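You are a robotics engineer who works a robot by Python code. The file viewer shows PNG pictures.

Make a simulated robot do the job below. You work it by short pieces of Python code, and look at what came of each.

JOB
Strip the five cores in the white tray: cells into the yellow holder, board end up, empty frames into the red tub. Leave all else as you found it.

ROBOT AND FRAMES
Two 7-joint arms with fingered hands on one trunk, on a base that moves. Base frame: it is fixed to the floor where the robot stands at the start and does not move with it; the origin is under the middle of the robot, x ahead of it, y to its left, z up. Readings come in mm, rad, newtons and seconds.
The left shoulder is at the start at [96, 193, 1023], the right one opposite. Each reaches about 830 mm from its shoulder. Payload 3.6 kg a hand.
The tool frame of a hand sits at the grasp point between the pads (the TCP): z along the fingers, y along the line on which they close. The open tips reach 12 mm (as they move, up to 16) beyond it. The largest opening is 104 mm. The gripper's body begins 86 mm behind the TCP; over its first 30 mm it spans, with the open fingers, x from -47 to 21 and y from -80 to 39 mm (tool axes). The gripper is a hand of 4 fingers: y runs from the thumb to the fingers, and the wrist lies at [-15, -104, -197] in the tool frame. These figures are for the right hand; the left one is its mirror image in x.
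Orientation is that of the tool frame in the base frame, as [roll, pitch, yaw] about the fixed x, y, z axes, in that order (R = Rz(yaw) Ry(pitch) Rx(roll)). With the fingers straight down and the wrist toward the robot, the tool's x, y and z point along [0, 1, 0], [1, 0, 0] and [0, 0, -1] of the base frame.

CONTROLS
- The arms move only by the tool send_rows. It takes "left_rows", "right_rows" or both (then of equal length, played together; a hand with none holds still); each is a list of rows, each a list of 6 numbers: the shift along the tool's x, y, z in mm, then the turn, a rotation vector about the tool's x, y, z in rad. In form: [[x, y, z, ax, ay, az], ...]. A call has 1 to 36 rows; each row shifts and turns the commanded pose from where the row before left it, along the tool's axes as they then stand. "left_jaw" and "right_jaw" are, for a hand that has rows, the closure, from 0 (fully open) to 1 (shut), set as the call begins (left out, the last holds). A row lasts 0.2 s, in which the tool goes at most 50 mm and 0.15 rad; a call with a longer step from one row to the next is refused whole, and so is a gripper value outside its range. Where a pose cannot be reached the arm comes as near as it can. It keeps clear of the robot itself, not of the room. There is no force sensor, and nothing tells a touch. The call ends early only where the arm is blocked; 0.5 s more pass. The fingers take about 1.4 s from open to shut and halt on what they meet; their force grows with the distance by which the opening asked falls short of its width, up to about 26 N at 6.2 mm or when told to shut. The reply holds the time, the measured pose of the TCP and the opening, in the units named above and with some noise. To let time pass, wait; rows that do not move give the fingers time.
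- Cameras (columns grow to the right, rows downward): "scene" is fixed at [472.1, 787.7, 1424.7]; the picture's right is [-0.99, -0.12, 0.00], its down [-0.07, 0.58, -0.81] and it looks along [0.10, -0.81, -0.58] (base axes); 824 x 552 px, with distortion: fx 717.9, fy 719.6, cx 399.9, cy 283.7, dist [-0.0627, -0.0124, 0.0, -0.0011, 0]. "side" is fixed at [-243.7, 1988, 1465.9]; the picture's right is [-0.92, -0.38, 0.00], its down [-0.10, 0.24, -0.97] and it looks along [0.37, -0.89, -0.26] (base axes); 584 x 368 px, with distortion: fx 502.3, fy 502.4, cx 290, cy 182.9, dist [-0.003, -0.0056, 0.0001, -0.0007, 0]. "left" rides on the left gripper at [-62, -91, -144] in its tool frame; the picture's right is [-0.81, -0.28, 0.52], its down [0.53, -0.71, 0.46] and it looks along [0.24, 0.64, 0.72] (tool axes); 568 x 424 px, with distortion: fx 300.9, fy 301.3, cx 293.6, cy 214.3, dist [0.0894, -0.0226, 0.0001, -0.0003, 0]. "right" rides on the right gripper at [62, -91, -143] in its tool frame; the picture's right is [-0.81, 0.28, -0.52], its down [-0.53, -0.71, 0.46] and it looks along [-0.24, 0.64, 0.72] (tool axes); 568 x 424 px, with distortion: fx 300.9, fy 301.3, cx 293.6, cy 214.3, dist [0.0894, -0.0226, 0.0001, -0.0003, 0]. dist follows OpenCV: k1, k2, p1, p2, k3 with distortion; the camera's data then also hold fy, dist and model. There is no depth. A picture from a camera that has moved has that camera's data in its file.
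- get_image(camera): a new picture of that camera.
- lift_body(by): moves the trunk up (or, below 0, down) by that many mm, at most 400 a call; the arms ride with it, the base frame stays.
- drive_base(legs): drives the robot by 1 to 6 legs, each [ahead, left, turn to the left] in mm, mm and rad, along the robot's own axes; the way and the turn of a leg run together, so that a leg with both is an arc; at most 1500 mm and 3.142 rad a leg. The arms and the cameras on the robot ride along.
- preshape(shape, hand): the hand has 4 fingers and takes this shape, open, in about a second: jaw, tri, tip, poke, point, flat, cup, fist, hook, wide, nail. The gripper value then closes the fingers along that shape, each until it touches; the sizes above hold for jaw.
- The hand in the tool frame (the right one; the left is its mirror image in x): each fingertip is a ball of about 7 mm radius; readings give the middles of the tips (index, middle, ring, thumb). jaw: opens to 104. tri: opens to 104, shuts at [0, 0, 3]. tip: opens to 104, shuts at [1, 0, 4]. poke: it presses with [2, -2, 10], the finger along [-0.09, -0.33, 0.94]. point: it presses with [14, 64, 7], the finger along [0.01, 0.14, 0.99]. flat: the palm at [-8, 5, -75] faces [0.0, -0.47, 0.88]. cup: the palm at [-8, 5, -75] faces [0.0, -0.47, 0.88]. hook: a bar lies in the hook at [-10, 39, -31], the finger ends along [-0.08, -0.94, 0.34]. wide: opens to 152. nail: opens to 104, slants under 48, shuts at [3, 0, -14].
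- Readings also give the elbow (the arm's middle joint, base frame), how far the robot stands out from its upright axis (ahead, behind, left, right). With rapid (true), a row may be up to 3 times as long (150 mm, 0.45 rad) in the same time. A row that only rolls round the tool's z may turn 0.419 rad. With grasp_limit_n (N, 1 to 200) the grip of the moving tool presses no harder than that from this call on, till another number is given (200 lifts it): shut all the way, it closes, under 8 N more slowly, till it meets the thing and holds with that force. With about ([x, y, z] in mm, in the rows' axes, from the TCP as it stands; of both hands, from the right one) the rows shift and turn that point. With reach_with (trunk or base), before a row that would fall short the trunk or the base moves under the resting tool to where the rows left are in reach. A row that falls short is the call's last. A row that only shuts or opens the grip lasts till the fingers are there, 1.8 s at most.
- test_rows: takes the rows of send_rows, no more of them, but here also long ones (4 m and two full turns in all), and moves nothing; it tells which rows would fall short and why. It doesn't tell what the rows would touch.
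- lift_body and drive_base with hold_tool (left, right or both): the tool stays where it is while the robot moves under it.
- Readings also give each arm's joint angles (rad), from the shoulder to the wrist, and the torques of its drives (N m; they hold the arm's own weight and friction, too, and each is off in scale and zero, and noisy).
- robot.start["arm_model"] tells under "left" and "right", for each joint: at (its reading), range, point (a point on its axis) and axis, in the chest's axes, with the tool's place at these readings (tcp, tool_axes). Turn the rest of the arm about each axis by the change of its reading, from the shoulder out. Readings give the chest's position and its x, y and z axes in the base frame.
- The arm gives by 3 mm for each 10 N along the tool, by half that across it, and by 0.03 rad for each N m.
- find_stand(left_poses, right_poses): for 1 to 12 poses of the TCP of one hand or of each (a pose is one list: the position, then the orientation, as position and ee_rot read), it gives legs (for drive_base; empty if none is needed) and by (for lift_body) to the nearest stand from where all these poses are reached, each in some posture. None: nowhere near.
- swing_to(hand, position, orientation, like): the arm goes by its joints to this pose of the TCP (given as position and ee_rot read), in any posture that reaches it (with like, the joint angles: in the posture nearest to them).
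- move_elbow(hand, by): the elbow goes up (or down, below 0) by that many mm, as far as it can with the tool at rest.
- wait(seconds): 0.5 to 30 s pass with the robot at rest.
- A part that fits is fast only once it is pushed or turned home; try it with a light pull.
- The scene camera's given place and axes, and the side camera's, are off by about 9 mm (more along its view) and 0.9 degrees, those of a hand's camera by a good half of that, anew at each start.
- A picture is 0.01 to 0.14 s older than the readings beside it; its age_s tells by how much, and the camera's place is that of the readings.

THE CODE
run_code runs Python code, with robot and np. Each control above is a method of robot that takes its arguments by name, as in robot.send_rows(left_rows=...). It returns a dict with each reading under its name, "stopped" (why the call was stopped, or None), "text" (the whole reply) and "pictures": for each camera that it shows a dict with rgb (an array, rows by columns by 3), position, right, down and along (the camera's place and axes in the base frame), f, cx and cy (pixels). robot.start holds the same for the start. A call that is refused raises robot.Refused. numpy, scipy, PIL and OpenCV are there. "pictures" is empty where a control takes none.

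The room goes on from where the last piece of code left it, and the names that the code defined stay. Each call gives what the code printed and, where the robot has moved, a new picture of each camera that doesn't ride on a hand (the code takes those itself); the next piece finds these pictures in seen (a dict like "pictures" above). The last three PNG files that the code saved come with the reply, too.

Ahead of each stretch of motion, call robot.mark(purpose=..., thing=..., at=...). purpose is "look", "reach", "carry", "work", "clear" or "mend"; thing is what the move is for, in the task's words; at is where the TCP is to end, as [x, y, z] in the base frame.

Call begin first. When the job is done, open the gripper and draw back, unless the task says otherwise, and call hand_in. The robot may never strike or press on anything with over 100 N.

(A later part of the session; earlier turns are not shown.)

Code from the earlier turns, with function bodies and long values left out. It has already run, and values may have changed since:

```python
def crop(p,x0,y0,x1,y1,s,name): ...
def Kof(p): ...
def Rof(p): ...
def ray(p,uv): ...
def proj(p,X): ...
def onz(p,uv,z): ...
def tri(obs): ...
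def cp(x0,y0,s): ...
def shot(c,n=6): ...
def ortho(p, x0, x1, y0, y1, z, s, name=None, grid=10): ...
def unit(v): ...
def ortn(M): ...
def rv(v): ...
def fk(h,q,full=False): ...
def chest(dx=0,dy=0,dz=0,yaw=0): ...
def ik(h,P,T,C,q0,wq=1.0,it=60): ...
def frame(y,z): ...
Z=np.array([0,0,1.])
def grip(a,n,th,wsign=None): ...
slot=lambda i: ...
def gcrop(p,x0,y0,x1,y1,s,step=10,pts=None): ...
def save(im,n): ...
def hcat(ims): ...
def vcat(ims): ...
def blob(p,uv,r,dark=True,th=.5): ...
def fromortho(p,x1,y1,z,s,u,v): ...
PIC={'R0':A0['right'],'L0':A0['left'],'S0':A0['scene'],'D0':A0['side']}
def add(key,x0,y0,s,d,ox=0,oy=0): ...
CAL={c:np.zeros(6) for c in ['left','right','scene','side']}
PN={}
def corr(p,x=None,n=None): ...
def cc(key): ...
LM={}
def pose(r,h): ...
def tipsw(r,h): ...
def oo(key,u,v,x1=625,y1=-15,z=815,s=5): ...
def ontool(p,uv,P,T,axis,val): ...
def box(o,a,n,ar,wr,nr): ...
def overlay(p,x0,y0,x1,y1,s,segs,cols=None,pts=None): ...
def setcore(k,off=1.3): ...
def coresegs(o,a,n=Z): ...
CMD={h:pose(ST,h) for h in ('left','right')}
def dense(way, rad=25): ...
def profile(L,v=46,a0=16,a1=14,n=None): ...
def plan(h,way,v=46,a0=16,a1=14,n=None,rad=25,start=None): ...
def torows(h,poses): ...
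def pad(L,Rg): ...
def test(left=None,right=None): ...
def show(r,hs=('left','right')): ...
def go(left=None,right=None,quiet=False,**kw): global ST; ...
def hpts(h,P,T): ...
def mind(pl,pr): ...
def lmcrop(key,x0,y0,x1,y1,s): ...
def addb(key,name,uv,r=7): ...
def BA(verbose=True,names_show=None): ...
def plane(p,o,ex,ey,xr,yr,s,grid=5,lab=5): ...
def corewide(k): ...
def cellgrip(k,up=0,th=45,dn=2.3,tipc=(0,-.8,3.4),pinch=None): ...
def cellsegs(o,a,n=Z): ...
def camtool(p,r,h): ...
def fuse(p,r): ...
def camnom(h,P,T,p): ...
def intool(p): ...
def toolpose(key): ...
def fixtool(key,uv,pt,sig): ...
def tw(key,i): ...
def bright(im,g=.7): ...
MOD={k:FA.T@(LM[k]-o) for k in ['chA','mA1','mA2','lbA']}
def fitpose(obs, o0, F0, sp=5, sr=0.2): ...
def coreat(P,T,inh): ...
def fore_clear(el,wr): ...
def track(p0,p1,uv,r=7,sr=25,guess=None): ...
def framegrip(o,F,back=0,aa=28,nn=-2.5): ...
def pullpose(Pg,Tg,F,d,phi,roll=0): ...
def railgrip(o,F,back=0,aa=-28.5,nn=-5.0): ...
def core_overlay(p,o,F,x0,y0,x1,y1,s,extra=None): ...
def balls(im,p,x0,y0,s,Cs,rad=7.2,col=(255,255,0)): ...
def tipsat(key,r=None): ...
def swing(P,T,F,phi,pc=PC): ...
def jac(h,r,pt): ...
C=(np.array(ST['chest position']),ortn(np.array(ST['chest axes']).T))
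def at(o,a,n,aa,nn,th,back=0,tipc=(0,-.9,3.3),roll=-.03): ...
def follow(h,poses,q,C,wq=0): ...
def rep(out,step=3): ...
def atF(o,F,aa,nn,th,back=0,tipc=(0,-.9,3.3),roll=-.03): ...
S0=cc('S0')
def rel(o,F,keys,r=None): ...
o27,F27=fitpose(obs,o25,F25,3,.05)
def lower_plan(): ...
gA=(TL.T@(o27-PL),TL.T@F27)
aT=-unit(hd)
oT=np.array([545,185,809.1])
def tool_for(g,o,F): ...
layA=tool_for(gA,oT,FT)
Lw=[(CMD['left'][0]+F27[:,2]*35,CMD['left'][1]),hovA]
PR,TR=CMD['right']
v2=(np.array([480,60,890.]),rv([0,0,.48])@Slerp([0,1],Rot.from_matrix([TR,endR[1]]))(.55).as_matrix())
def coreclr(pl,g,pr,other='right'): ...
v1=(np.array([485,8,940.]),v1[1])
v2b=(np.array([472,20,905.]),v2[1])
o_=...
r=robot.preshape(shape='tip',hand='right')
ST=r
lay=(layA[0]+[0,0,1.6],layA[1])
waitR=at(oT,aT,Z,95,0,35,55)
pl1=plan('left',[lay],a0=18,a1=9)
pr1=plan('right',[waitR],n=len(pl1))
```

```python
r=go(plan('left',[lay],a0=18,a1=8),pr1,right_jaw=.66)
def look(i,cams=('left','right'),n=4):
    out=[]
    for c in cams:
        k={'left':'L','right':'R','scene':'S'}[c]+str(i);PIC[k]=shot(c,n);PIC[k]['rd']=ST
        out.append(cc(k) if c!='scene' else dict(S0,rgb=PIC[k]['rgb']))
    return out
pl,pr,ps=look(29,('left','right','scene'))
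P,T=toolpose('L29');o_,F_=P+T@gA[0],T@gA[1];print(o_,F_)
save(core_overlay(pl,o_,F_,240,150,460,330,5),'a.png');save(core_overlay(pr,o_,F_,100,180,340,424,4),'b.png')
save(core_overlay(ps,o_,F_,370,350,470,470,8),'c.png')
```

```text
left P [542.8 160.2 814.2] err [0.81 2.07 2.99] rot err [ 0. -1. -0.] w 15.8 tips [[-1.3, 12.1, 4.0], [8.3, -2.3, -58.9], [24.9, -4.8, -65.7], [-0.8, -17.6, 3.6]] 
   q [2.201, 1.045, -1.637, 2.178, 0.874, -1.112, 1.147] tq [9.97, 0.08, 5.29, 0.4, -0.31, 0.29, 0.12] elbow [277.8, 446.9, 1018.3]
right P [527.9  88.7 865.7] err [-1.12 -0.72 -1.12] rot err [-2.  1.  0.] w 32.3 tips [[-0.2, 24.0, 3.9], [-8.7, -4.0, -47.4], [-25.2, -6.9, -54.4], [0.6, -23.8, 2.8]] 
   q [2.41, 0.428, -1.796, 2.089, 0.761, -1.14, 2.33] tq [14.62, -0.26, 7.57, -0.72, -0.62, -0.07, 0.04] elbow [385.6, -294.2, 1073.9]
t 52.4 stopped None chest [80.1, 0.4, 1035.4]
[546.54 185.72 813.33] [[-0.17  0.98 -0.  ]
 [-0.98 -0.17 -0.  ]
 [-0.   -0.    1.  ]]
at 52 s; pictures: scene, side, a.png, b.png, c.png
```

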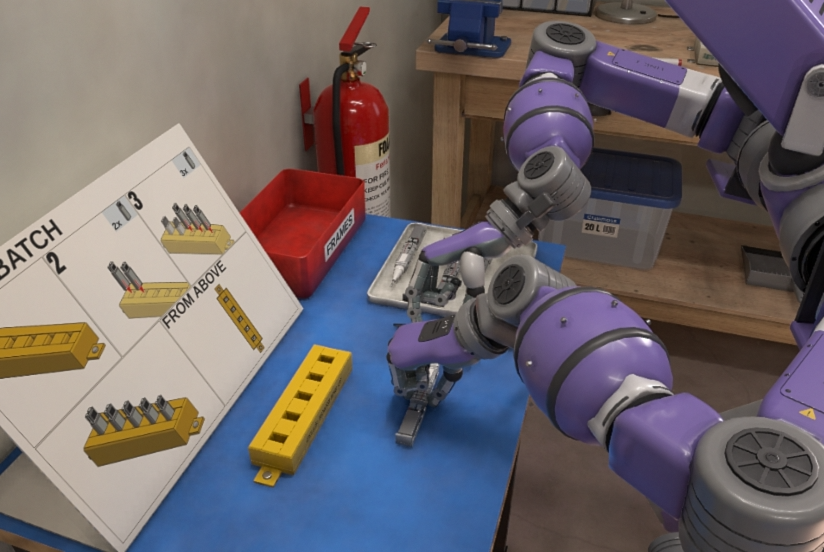

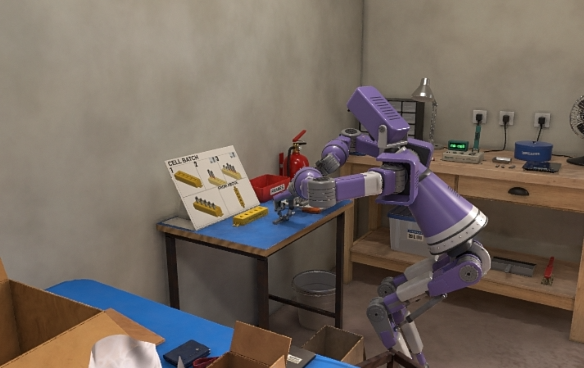

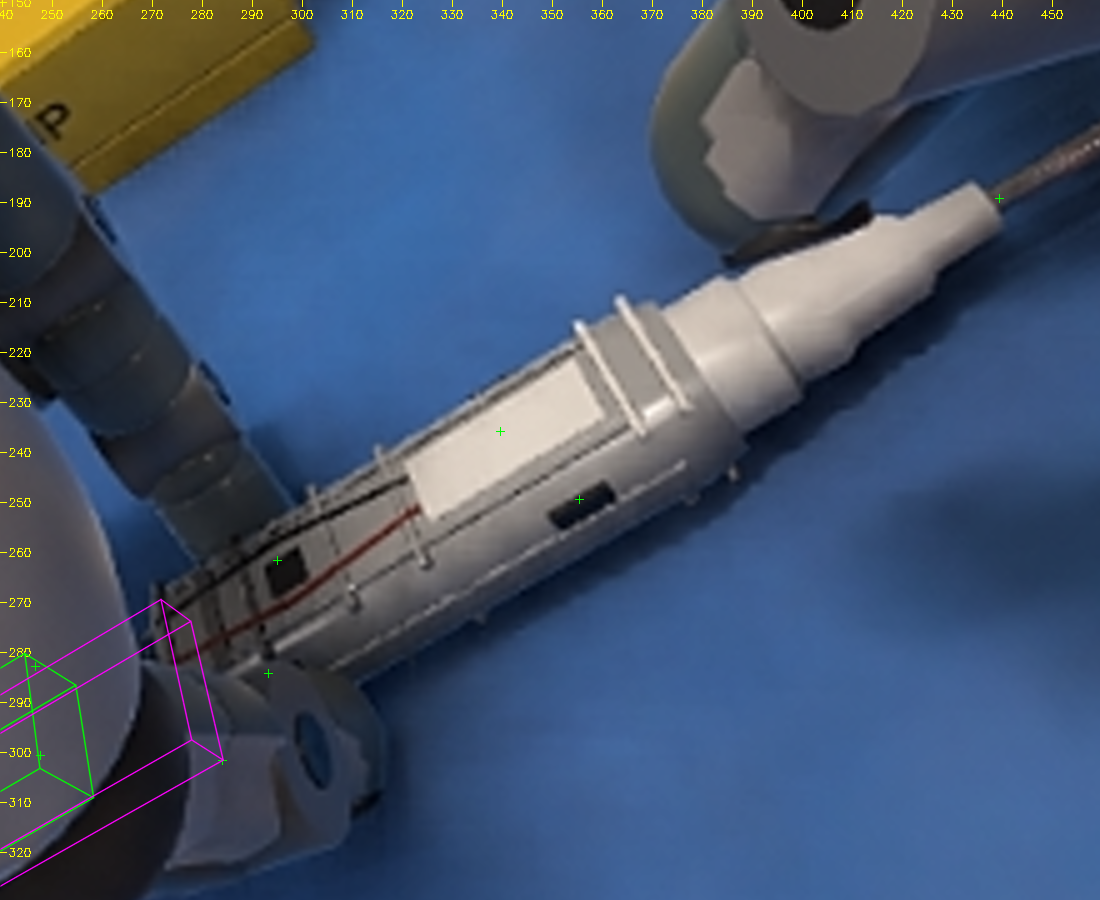

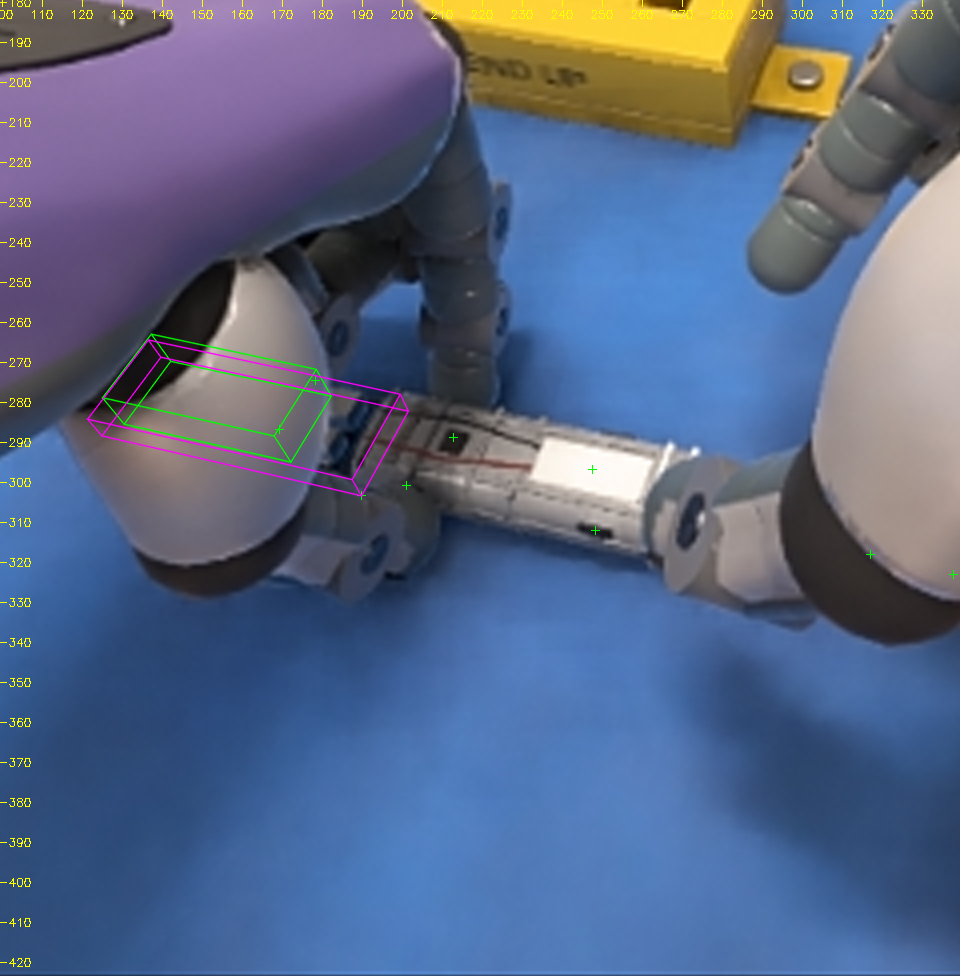

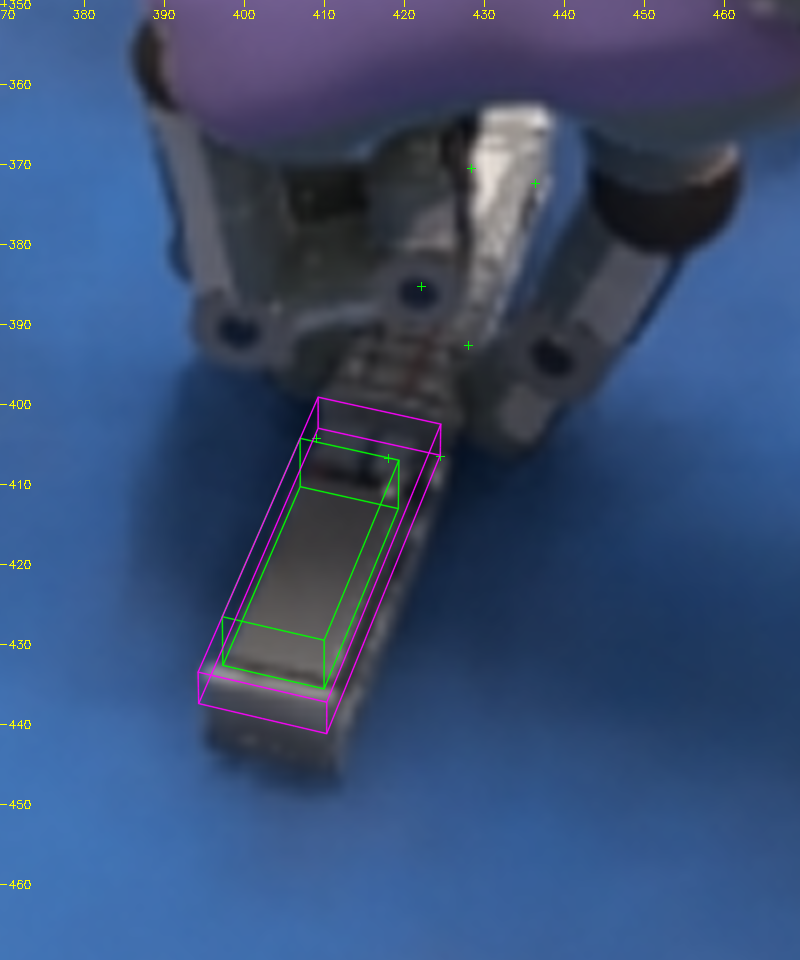

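```python
print({k:v.round(1).tolist() for k,v in LM.items()})
print(CAL); print(PN.keys())
pts=np.array(list(LM.values()))
save(gcrop(ps,240,320,460,500,5,pts=proj(ps,pts)),'a.png')
save(gcrop(pr,160,100,360,260,5,pts=proj(pr,pts)),'b.png')
p28=cc('L28');save(gcrop(p28,230,130,400,270,6,pts=proj(p28,pts)),'c.png')
```

```text
{'chE': [595.0, -154.1, 818.5], 'chD': [564.5, -107.6, 818.5], 'chC': [524.8, -106.8, 818.6], 'chB': [481.9, -130.5, 818.7], 'chA': [439.2, -105.7, 818.6], 'lbE': [600.4, -127.0, 818.2], 'lbC': [519.0, -134.4, 818.1], 'lbA': [432.6, -132.9, 818.2], 'f1': [712.2, -85.6, 856.1], 'f2': [712.4, -85.9, 827.4], 'f3': [691.5, -204.8, 827.4], 'f4': [690.9, -204.3, 856.1], 'b1': [727.1, 0.2, 804.6], 'b2': [731.9, 9.1, 811.0], 'b3': [796.7, -3.1, 924.3], 'd1': [795.0, 99.2, 887.1], 'd5': [763.9, 105.4, 832.3], 'd3': [779.6, 102.2, 859.9], 's0': [664.4, 128.6, 828.3], 's1': [670.3, 162.3, 828.3], 's2': [676.0, 195.8, 828.3], 's3': [682.1, 229.7, 828.3], 's4': [688.1, 263.5, 828.3], 'mE1': [586.2, -158.6, 814.4], 'mE2': [591.8, -118.8, 814.6], 'mC1': [515.9, -98.5, 814.6], 'mC2': [509.0, -136.4, 814.4], 'mB1': [469.1, -136.8, 815.2], 'mB2': [477.6, -95.4, 814.8], 'mA1': [431.7, -97.5, 814.6], 'mA2': [422.5, -134.2, 814.4], 'mD1': [555.1, -97.3, 815.0], 'mD2': [547.2, -136.9, 814.5]}
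{'left': array([ 0.64,  2.03,  7.25, -0.  ,  0.01, -0.  ]), 'right': array([ 3.85, -1.9 , -6.66, -0.01, -0.01,  0.  ]), 'scene': array([-3.17, -1.16,  2.16,  0.  , -0.01,  0.  ]), 'side': array([0., 0., 0., 0., 0., 0.])}
dict_keys(['L0', 'L1', 'L2', 'R0', 'R1'])
at 52 s; pictures: a.png, b.png, c.png
```

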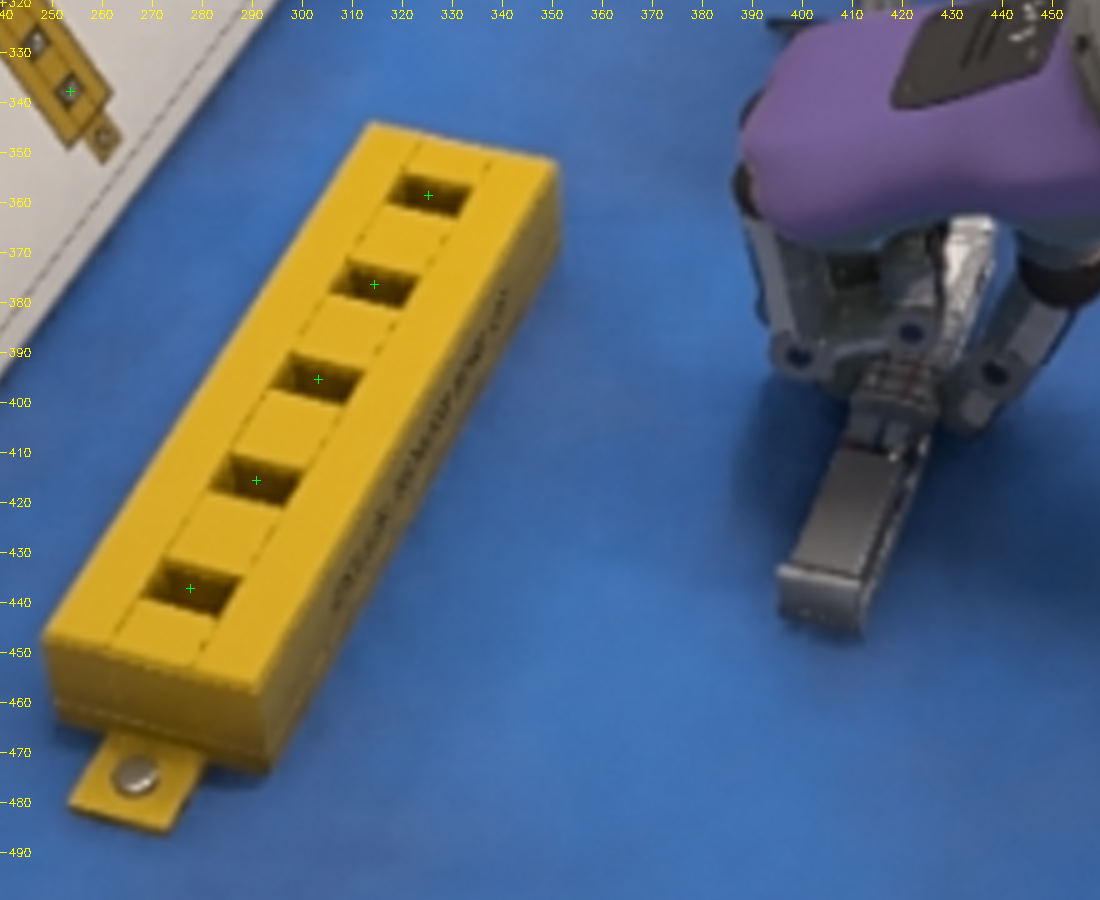

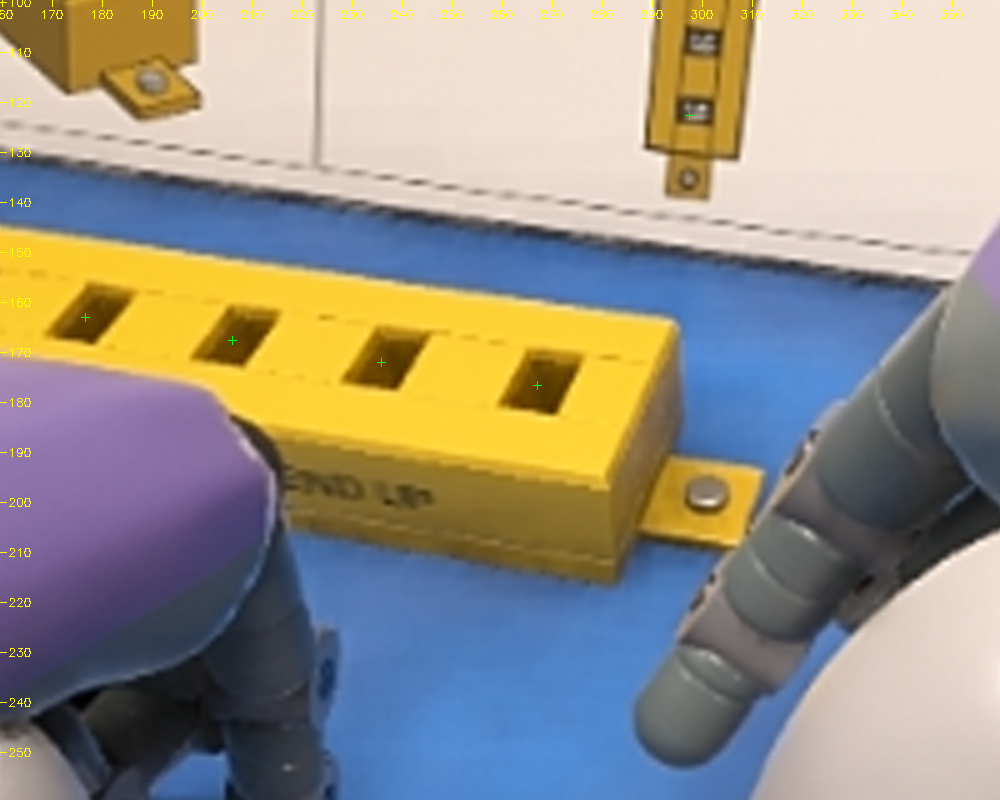

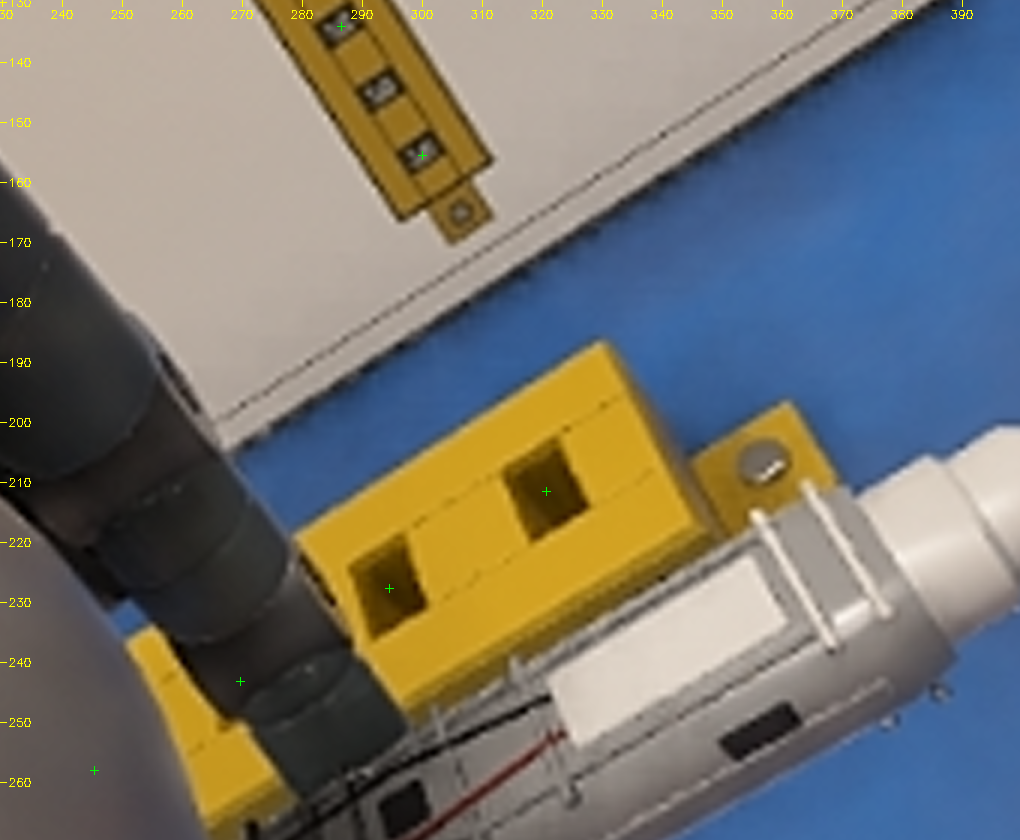

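```python
obs=[(pl,MOD['mA2'],(355.8,250.8)),(pl,MOD['chA'],(296.5,264)),(pl,MOD['lbA'],(340.5,237.5)),(pl,MOD['nose'],(438,190.5)),
(pr,MOD['chA'],(213,290)),(pr,MOD['lbA'],(247.5,297)),(pr,MOD['mA2'],(248,311.7)),(ps,MOD['white'],(418.7,410.7))]
obs=[(p,m,np.array(u)) for p,m,u in obs]
o29,F29=fitpose(obs,o_,F_,5,.08);print(o29,F29)
rel(o29,F29,['L29'])
save(core_overlay(ps,o29,F29,370,380,450,460,10),'a.png')
print(proj(ps,np.array([o29+F29@np.array(m) for m in [(-41,-9.6,4.5),(-41,9.6,4.5),(-42.5,-9.6,-8.5),(-42.5,9.6,-8.5)]])))
```

```text
res px [-0.4 -0.1  0.3  0.2 -0.5  0.4 -0.3 -0.2  0.4  0.3  0.1  0.4  0.2  0.7 -0.8 -1.2] sd [0.43 0.12 0.5 ] [0.44 2.04 0.3 ]
[546.25 186.35 808.91] [[-0.16  0.98  0.09]
 [-0.99 -0.16  0.01]
 [ 0.02 -0.09  1.  ]]
left [[29.1, 14.0, 2.5], [19.2, -11.2, 61.9], [2.6, -14.6, 68.2], [28.3, -15.3, -2.3]]
  T in core [[-1.0, 0.01, 0.0], [0.01, 0.98, 0.18], [-0.0, 0.18, -0.98]] P [543.5 158.8 813.8] cmd [542.  158.1 811.2]
[[410.99 435.68]
 [394.92 433.06]
 [411.61 444.47]
 [395.66 441.81]]
at 52 s; pictures: a.png
```

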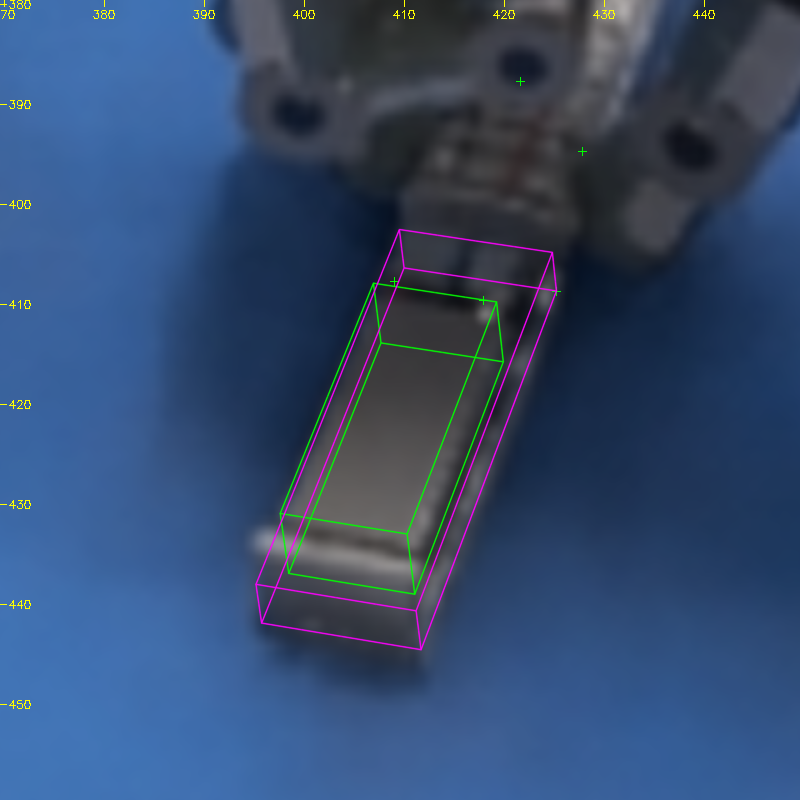

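```python
oA=np.array([546.2,186.6,808.9]);aA=unit([F29[0,0],F29[1,0],0]);FA=np.array([aA,np.cross(Z,aA),Z]).T
oc=oA+FA[:,1]*-.5
for t1,t2 in [(35,-10),(30,-15),(28,-17)]:
    Rg=at(oc,aA,Z,26,0,t1);Lg=at(oc,aA,Z,-28,2.5,t2)
    cl=Lg[0]+Lg[1]@[-62,-91,-144];cr=Rg[0]+Rg[1]@[62,-91,-143]
    print(t1,t2,mind([Lg],[Rg]),np.linalg.norm(cl-cr).round())
Rg=at(oc,aA,Z,26,0,30);Lg=at(oc,aA,Z,-28,2.5,-15)
pl1=[CMD['left']]*2+plan('left',[at(oc,aA,Z,5,4,-7),Lg],a1=10)
pr1=[CMD['right']]*3+plan('right',[at(oc,aA,Z,40,0,30,25),Rg],a1=8,rad=12)
print(len(pl1),len(pr1),mind(pl1,pr1))
test(pl1,pr1)
```

```text
35 -10 [5.] 50.0
30 -15 [5.] 50.0
28 -17 [5.] 50.0
7 8 [32. 32. 40. 35. 20. 11.  9.  5.]
8 rows: every row is in reach
left fingertips at the last pose, as now bent (base frame): [[563.0, 211.0, 812.0], [551.0, 238.0, 870.0], [551.0, 257.0, 873.0], [534.0, 216.0, 812.0]]
right fingertips at the last pose, as now bent (base frame): [[566.0, 158.0, 808.0], [532.0, 130.0, 848.0], [526.0, 113.0, 846.0], [518.0, 166.0, 808.0]]
at 52 s; pictures: scene, side
```

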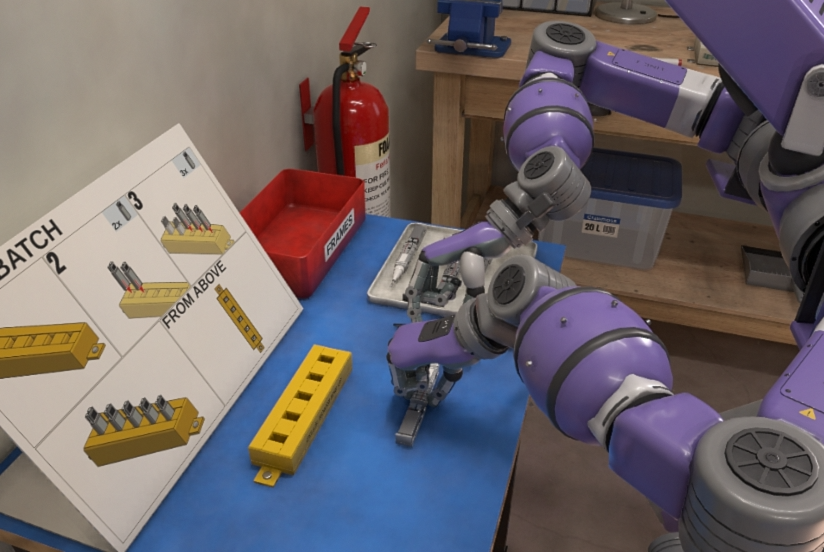

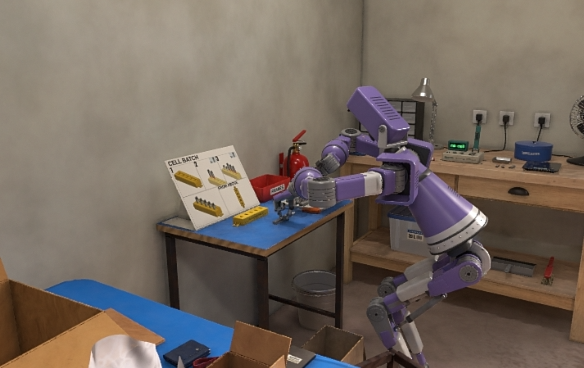

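```python
robot.mark(purpose='reach',thing='first core: its cell with the left hand, its frame with the right',at=[float(x) for x in Lg[0].round(1)])
r=go(pl1,pr1,left_jaw=.72,right_jaw=.7)
pl,pr,ps=look(30,('left','right','scene'))
save(hcat([core_overlay(pl,oA,FA,240,170,420,330,5),core_overlay(pr,oA,FA,160,200,340,360,5)]),'a.png')
save(gcrop(ps,370,380,460,470,9),'c.png')
rel(oA,FA,['L30','R30'])
```

```text
left P [552.7 214.  816.1] err [ 1.56 -1.04  1.49] rot err [ 3. -4. -0.] w 30.2 tips [[0.7, 22.4, 4.6], [9.0, -3.1, -47.8], [24.6, -6.9, -55.8], [-0.2, -23.0, 2.6]] 
   q [2.168, 1.232, -1.585, 2.009, 1.264, -0.848, 0.813] tq [10.31, 0.03, 6.46, 0.57, -0.16, 0.63, 0.19] elbow [227.2, 479.3, 1011.4]
right P [540.3 161.5 813.6] err [-1.74  2.25  1.82] rot err [ 1. -1.  3.] w 29.7 tips [[0.5, 22.5, 3.5], [-9.3, -4.7, -47.0], [-25.2, -6.9, -54.4], [0.1, -23.3, 2.4]] 
   q [2.323, 0.145, -1.829, 1.82, 0.75, -1.168, 2.306] tq [13.34, 0.07, 6.63, -0.04, -0.26, 0.12, -0.05] elbow [409.0, -207.8, 1045.4]
t 55.3 stopped None chest [81.0, -0.6, 1033.3]
left [[-27.9, 23.5, 2.1], [-49.1, -3.6, 49.9], [-66.1, -7.6, 53.6], [-27.2, -21.9, 2.9]]
  T in core [[-0.97, -0.01, 0.25], [0.0, 1.0, 0.03], [-0.25, 0.03, -0.97]] P [551.7 214.3 815. ] cmd [551.1 215.  814.6]
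right [[25.1, 20.4, 1.4], [58.3, -8.3, 39.7], [75.7, -10.7, 38.1], [25.3, -25.4, 1.1]]
  T in core [[-0.87, 0.02, -0.5], [0.0, 1.0, 0.03], [0.5, 0.02, -0.87]] P [539.7 160.4 812.6] cmd [542.  159.2 811.8]
at 55 s; pictures: scene, side, a.png, c.png
```

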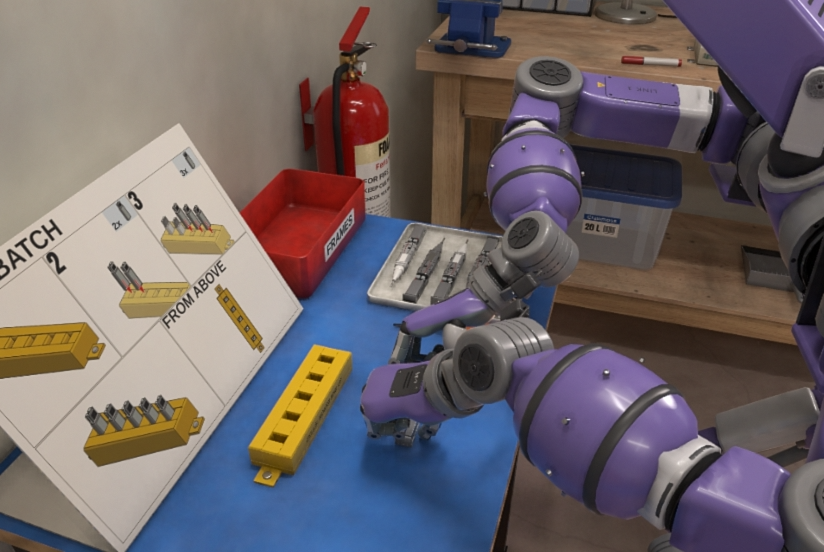

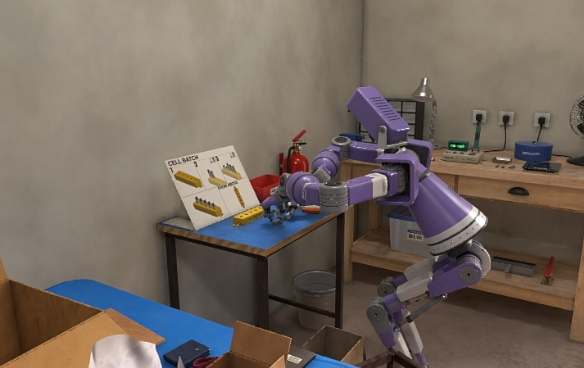

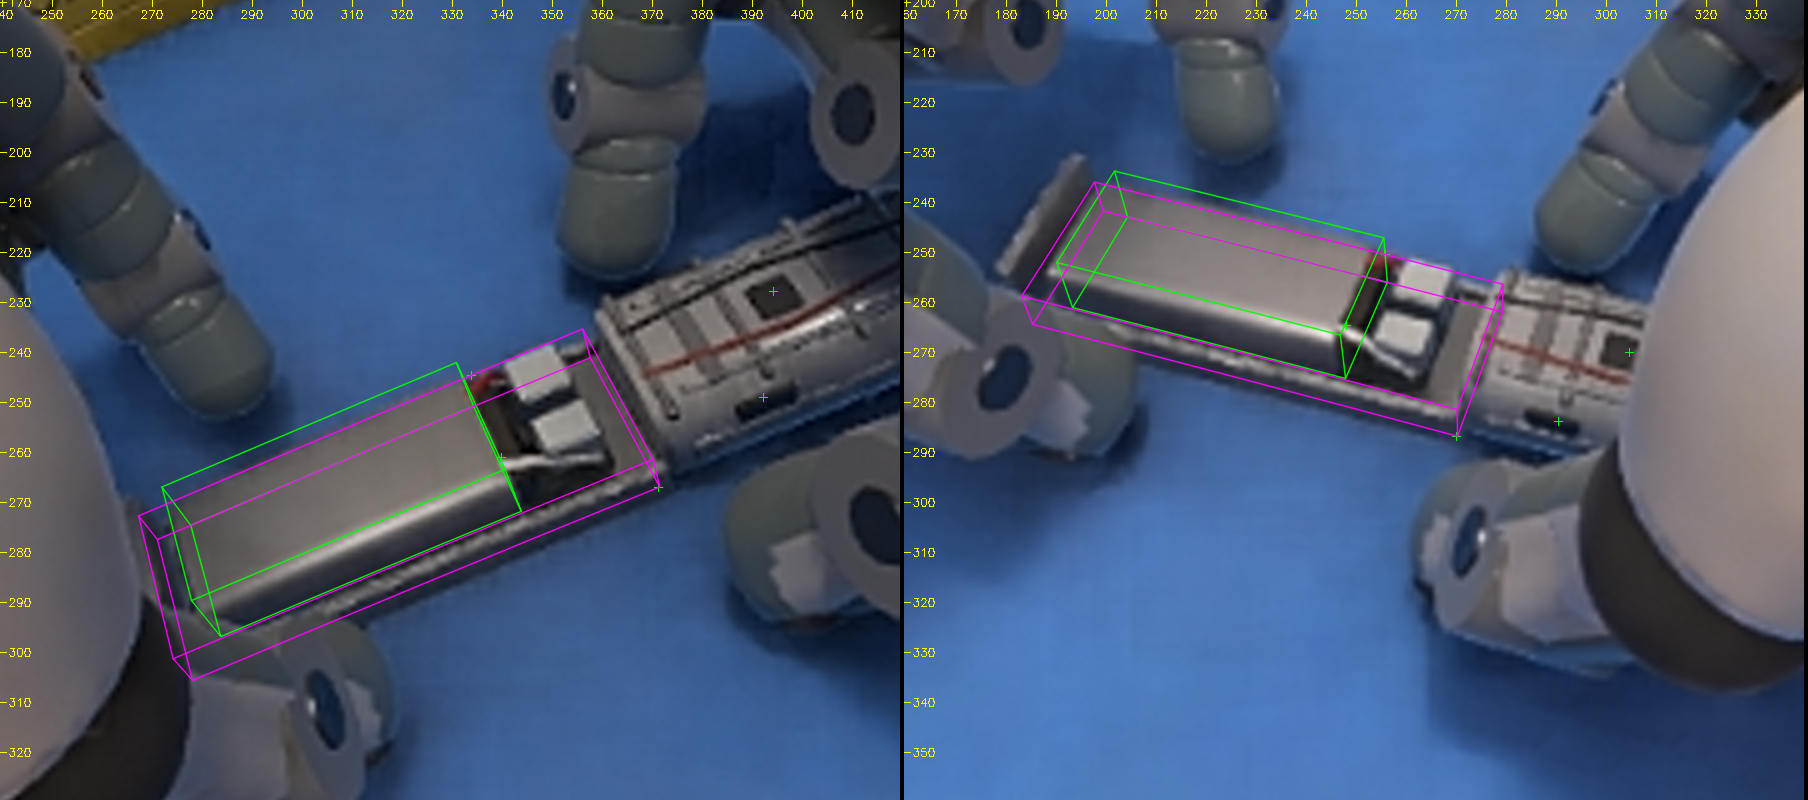

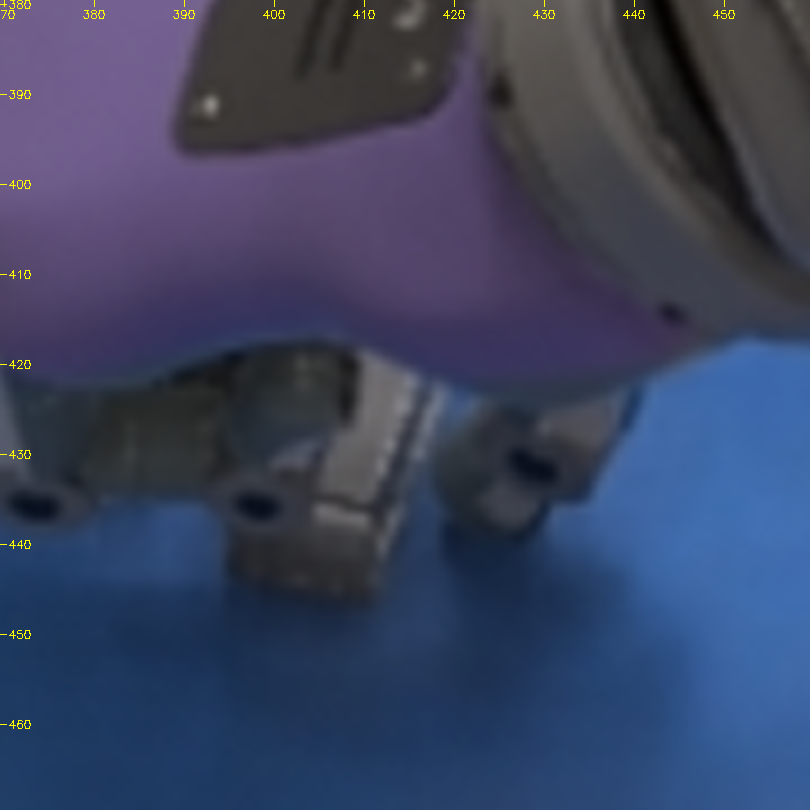

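```python
obs=[(pl,MOD['white'],(340,262.5)),(pl,MOD['mA1'],(392.8,250.3)),(pl,MOD['chA'],(394,229)),(pl,MOD['railend'],(371.5,268)),(pl,MOD['red'],(335,246.5)),
(pr,MOD['white'],(247.5,265.3)),(pr,MOD['mA1'],(289,283.5)),(pr,MOD['railend'],(269.5,287)),(pr,MOD['red'],(254.5,252))]
obs=[(p,m,np.array(u)) for p,m,u in obs]
o30,F30=fitpose(obs,oA,FA,2,.01);print(o30,F30)
rel(o30,F30,['L30','R30'])
save(gcrop(pr,170,220,290,300,12,0),'a.png')
```

```text
res px [-0.1 -0.  -0.5 -0.2  0.2 -0.4  0.1  0.2 -1.1 -0.5 -0.3  0.4  0.7  1.1 -0.   0.7  0.4 -0.6] sd [0.24 0.09 0.39] [0.46 0.49 0.34]
[545.51 186.99 808.69] [[-0.16  0.99  0.  ]
 [-0.99 -0.16  0.01]
 [ 0.01 -0.    1.  ]]
left [[-27.5, 24.4, 2.6], [-48.4, -2.7, 50.5], [-65.5, -6.6, 54.3], [-27.0, -21.0, 3.3]]
  T in core [[-0.97, -0.0, 0.25], [0.01, 1.0, 0.03], [-0.25, 0.03, -0.97]] P [551.7 214.3 815. ] cmd [551.1 215.  814.6]
right [[25.5, 21.0, 1.5], [58.8, -7.9, 39.4], [76.2, -10.4, 37.7], [25.4, -24.8, 1.0]]
  T in core [[-0.86, 0.02, -0.5], [0.0, 1.0, 0.03], [0.5, 0.03, -0.86]] P [539.7 160.4 812.6] cmd [542.  159.2 811.8]
at 55 s; pictures: a.png
```

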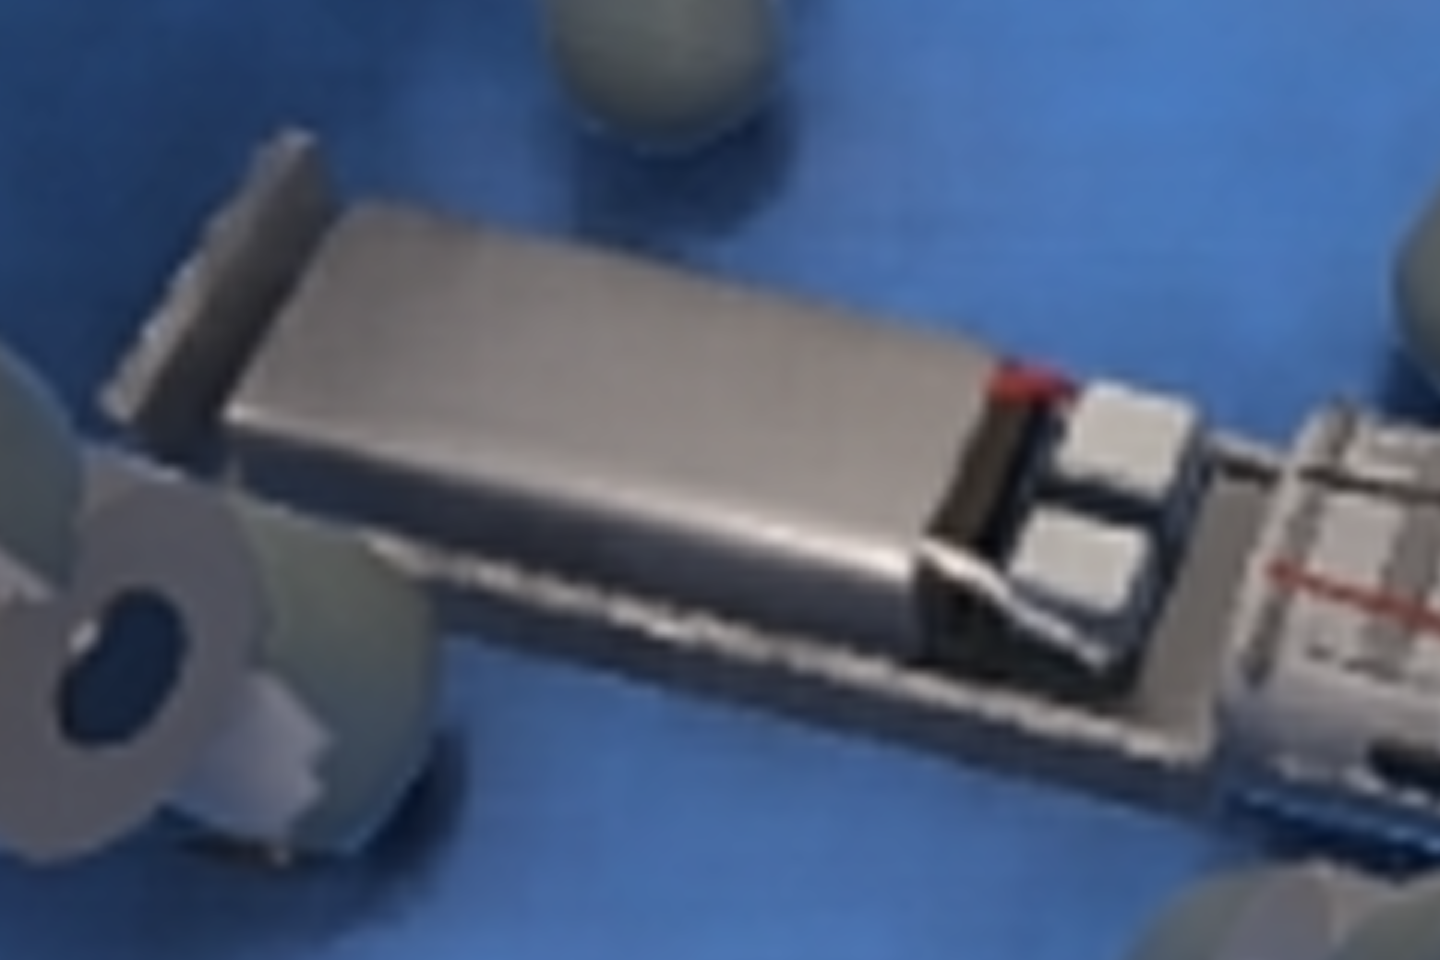

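```python
def sh(h,d): return (CMD[h][0]+np.array(d,float),CMD[h][1])
w=FA[:,1]
Lg=sh('left',-1.2*w-1.6*Z);Rg=sh('right',2*w-1.4*Z)
tq0={h:np.array(ST[h+'_joint torques']) for h in('left','right')}
r=go([Lg]*3,[Rg]*3,left_jaw=1.0,right_jaw=1.0,grasp_limit_n=200)
pl,pr=look(31)
save(hcat([core_overlay(pl,o30,F30,240,190,420,330,5),core_overlay(pr,o30,F30,160,200,340,340,5)]),'a.png')
rel(o30,F30,['L31','R31'])
```

```text
left P [549.8 213.8 813.8] err [-0.16 -1.43  0.79] rot err [ 3. -4.  1.] w 12.9 tips [[-1.2, 10.2, 4.0], [8.8, -2.1, -48.3], [24.6, -6.9, -55.8], [0.0, -17.7, 2.8]] 
   q [2.21, 1.234, -1.641, 2.014, 1.26, -0.829, 0.827] tq [9.78, 0.09, 6.4, 0.69, -0.02, 0.47, 0.15] elbow [226.2, 480.7, 1022.7]
right P [541.  161.  814.3] err [-3.02  2.07  3.92] rot err [6. 4. 2.] w 8.2 tips [[0.6, 9.9, 4.7], [-8.7, -3.7, -47.5], [-25.1, -7.2, -55.6], [1.4, -20.4, 3.7]] 
   q [2.321, 0.148, -1.827, 1.815, 0.754, -1.157, 2.299] tq [12.45, 0.42, 4.71, -1.73, -0.51, -0.54, -0.05] elbow [405.8, -213.8, 1043.7]
t 56.4 stopped None chest [80.7, -0.5, 1033.0]
left [[-26.6, 10.3, 3.1], [-49.2, -3.7, 50.8], [-66.3, -8.7, 54.0], [-28.0, -17.7, 3.0]]
  T in core [[-0.97, -0.0, 0.25], [0.0, 1.0, 0.03], [-0.25, 0.03, -0.97]] P [549.9 215.4 814.8] cmd [550.  215.2 813. ]
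right [[23.3, 9.8, 0.9], [57.6, -5.2, 40.8], [75.8, -9.0, 39.3], [22.6, -20.5, 1.5]]
  T in core [[-0.86, 0.02, -0.51], [0.0, 1.0, 0.03], [0.51, 0.02, -0.86]] P [541.2 161.3 813.3] cmd [544.  158.9 810.4]
at 56 s; pictures: scene, side, a.png
```

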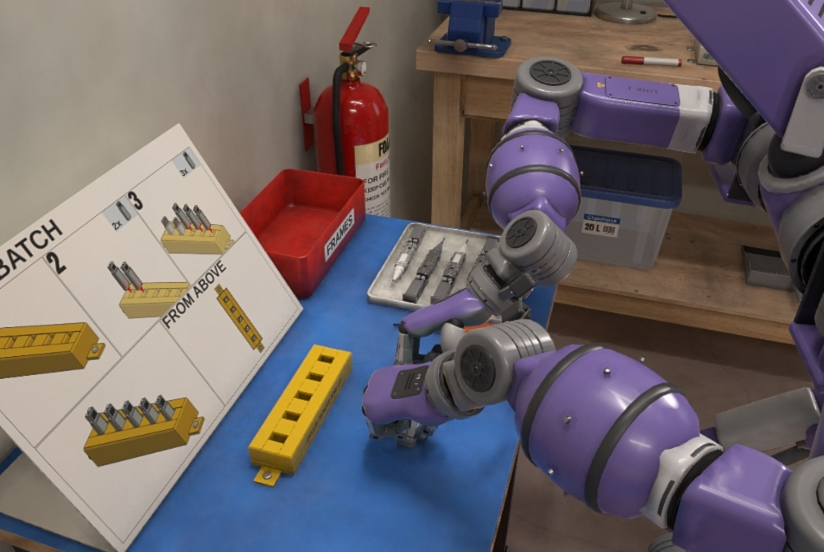

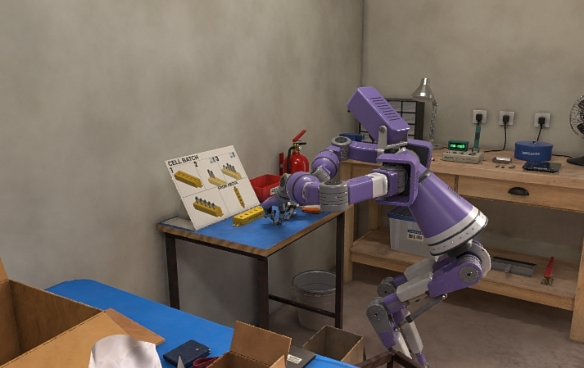

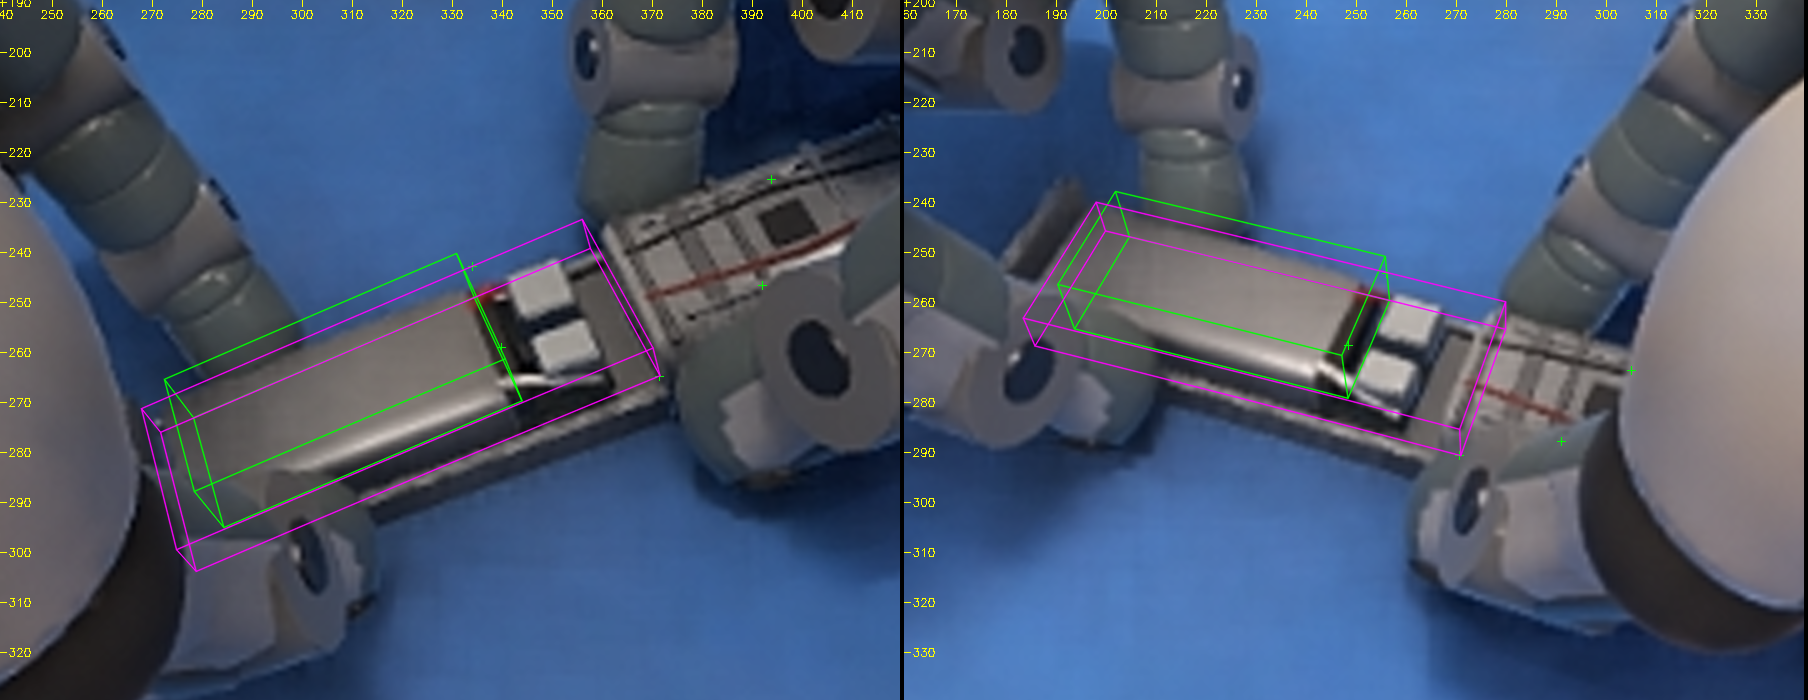

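```python
def force(h,r,r0):
    q=np.array(r[h+'_joint angles']);p,t,pts,ax=fk(h,q,True);R=np.array(r['chest axes']).T
    J=np.cross(ax,(p-pts)/1000)@R.T
    d=np.array(r[h+'_joint torques'])-np.array(r0[h+'_joint torques'])
    return -np.linalg.lstsq(J,d,rcond=None)[0]
r30=PIC['L30']['rd'];r31=ST
print('ext force at 31',force('left',r31,r30),force('right',r31,r30))
robot.mark(purpose='work',thing='cell of the first core, pulled out of its frame',at=[float(x) for x in (CMD['left'][0]+25*Z).round(1)])
up=unit(Z-.12*aA)
L0_=CMD['left']
r=go([(L0_[0]+up*3,L0_[1]),(L0_[0]+up*6,L0_[1])],None)
print('ext force',force('left',r,r30),force('right',r,r30),r['right_fingertips'],r['right_position'])
pl,pr=look(32)
save(hcat([core_overlay(pl,o30,F30,240,190,420,330,5),core_overlay(pr,o30,F30,160,200,340,340,5)]),'a.png')
rel(o30,F30,['L32','R32'])
```

```text
ext force at 31 [ 0.66 -0.06  0.4 ] [-5.38 -2.35  5.21]
left P [550.5 214.1 818.3] err [ 0.42 -1.83 -0.67] rot err [ 4. -1.  1.] w 7.9 tips [[-1.3, 9.1, 4.9], [9.6, -3.2, -53.4], [25.8, -6.2, -61.0], [-0.1, -14.2, 2.7]] 
   q [2.217, 1.236, -1.634, 2.016, 1.272, -0.841, 0.82] tq [12.4, 1.04, 8.38, 0.54, -0.13, 0.96, 0.21] elbow [225.9, 478.6, 1018.5]
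t 57.3 stopped None chest [81.2, -0.4, 1033.0]
ext force [ 2.21 -1.97 -5.77] [-2.32  1.17  4.4 ] [[1.1, 10.5, 4.5], [-9.7, -2.4, -55.9], [-25.2, -6.0, -63.8], [1.9, -18.1, 4.1]] [542.1, 162.0, 814.4]
left [[-25.7, 10.5, 6.1], [-50.6, -3.6, 59.5], [-68.2, -6.7, 62.8], [-27.4, -12.9, 7.2]]
  T in core [[-0.97, -0.0, 0.25], [0.01, 1.0, 0.03], [-0.25, 0.03, -0.97]] P [551.1 214.7 818.7] cmd [550.1 215.9 819. ]
right [[24.2, 10.9, 2.1], [64.0, -4.0, 48.2], [81.3, -7.9, 47.0], [23.1, -17.7, 2.1]]
  T in core [[-0.86, 0.02, -0.51], [0.0, 1.0, 0.03], [0.51, 0.03, -0.86]] P [541.5 160.1 814.1] cmd [544.  158.9 810.4]
at 57 s; pictures: scene, side, a.png
```

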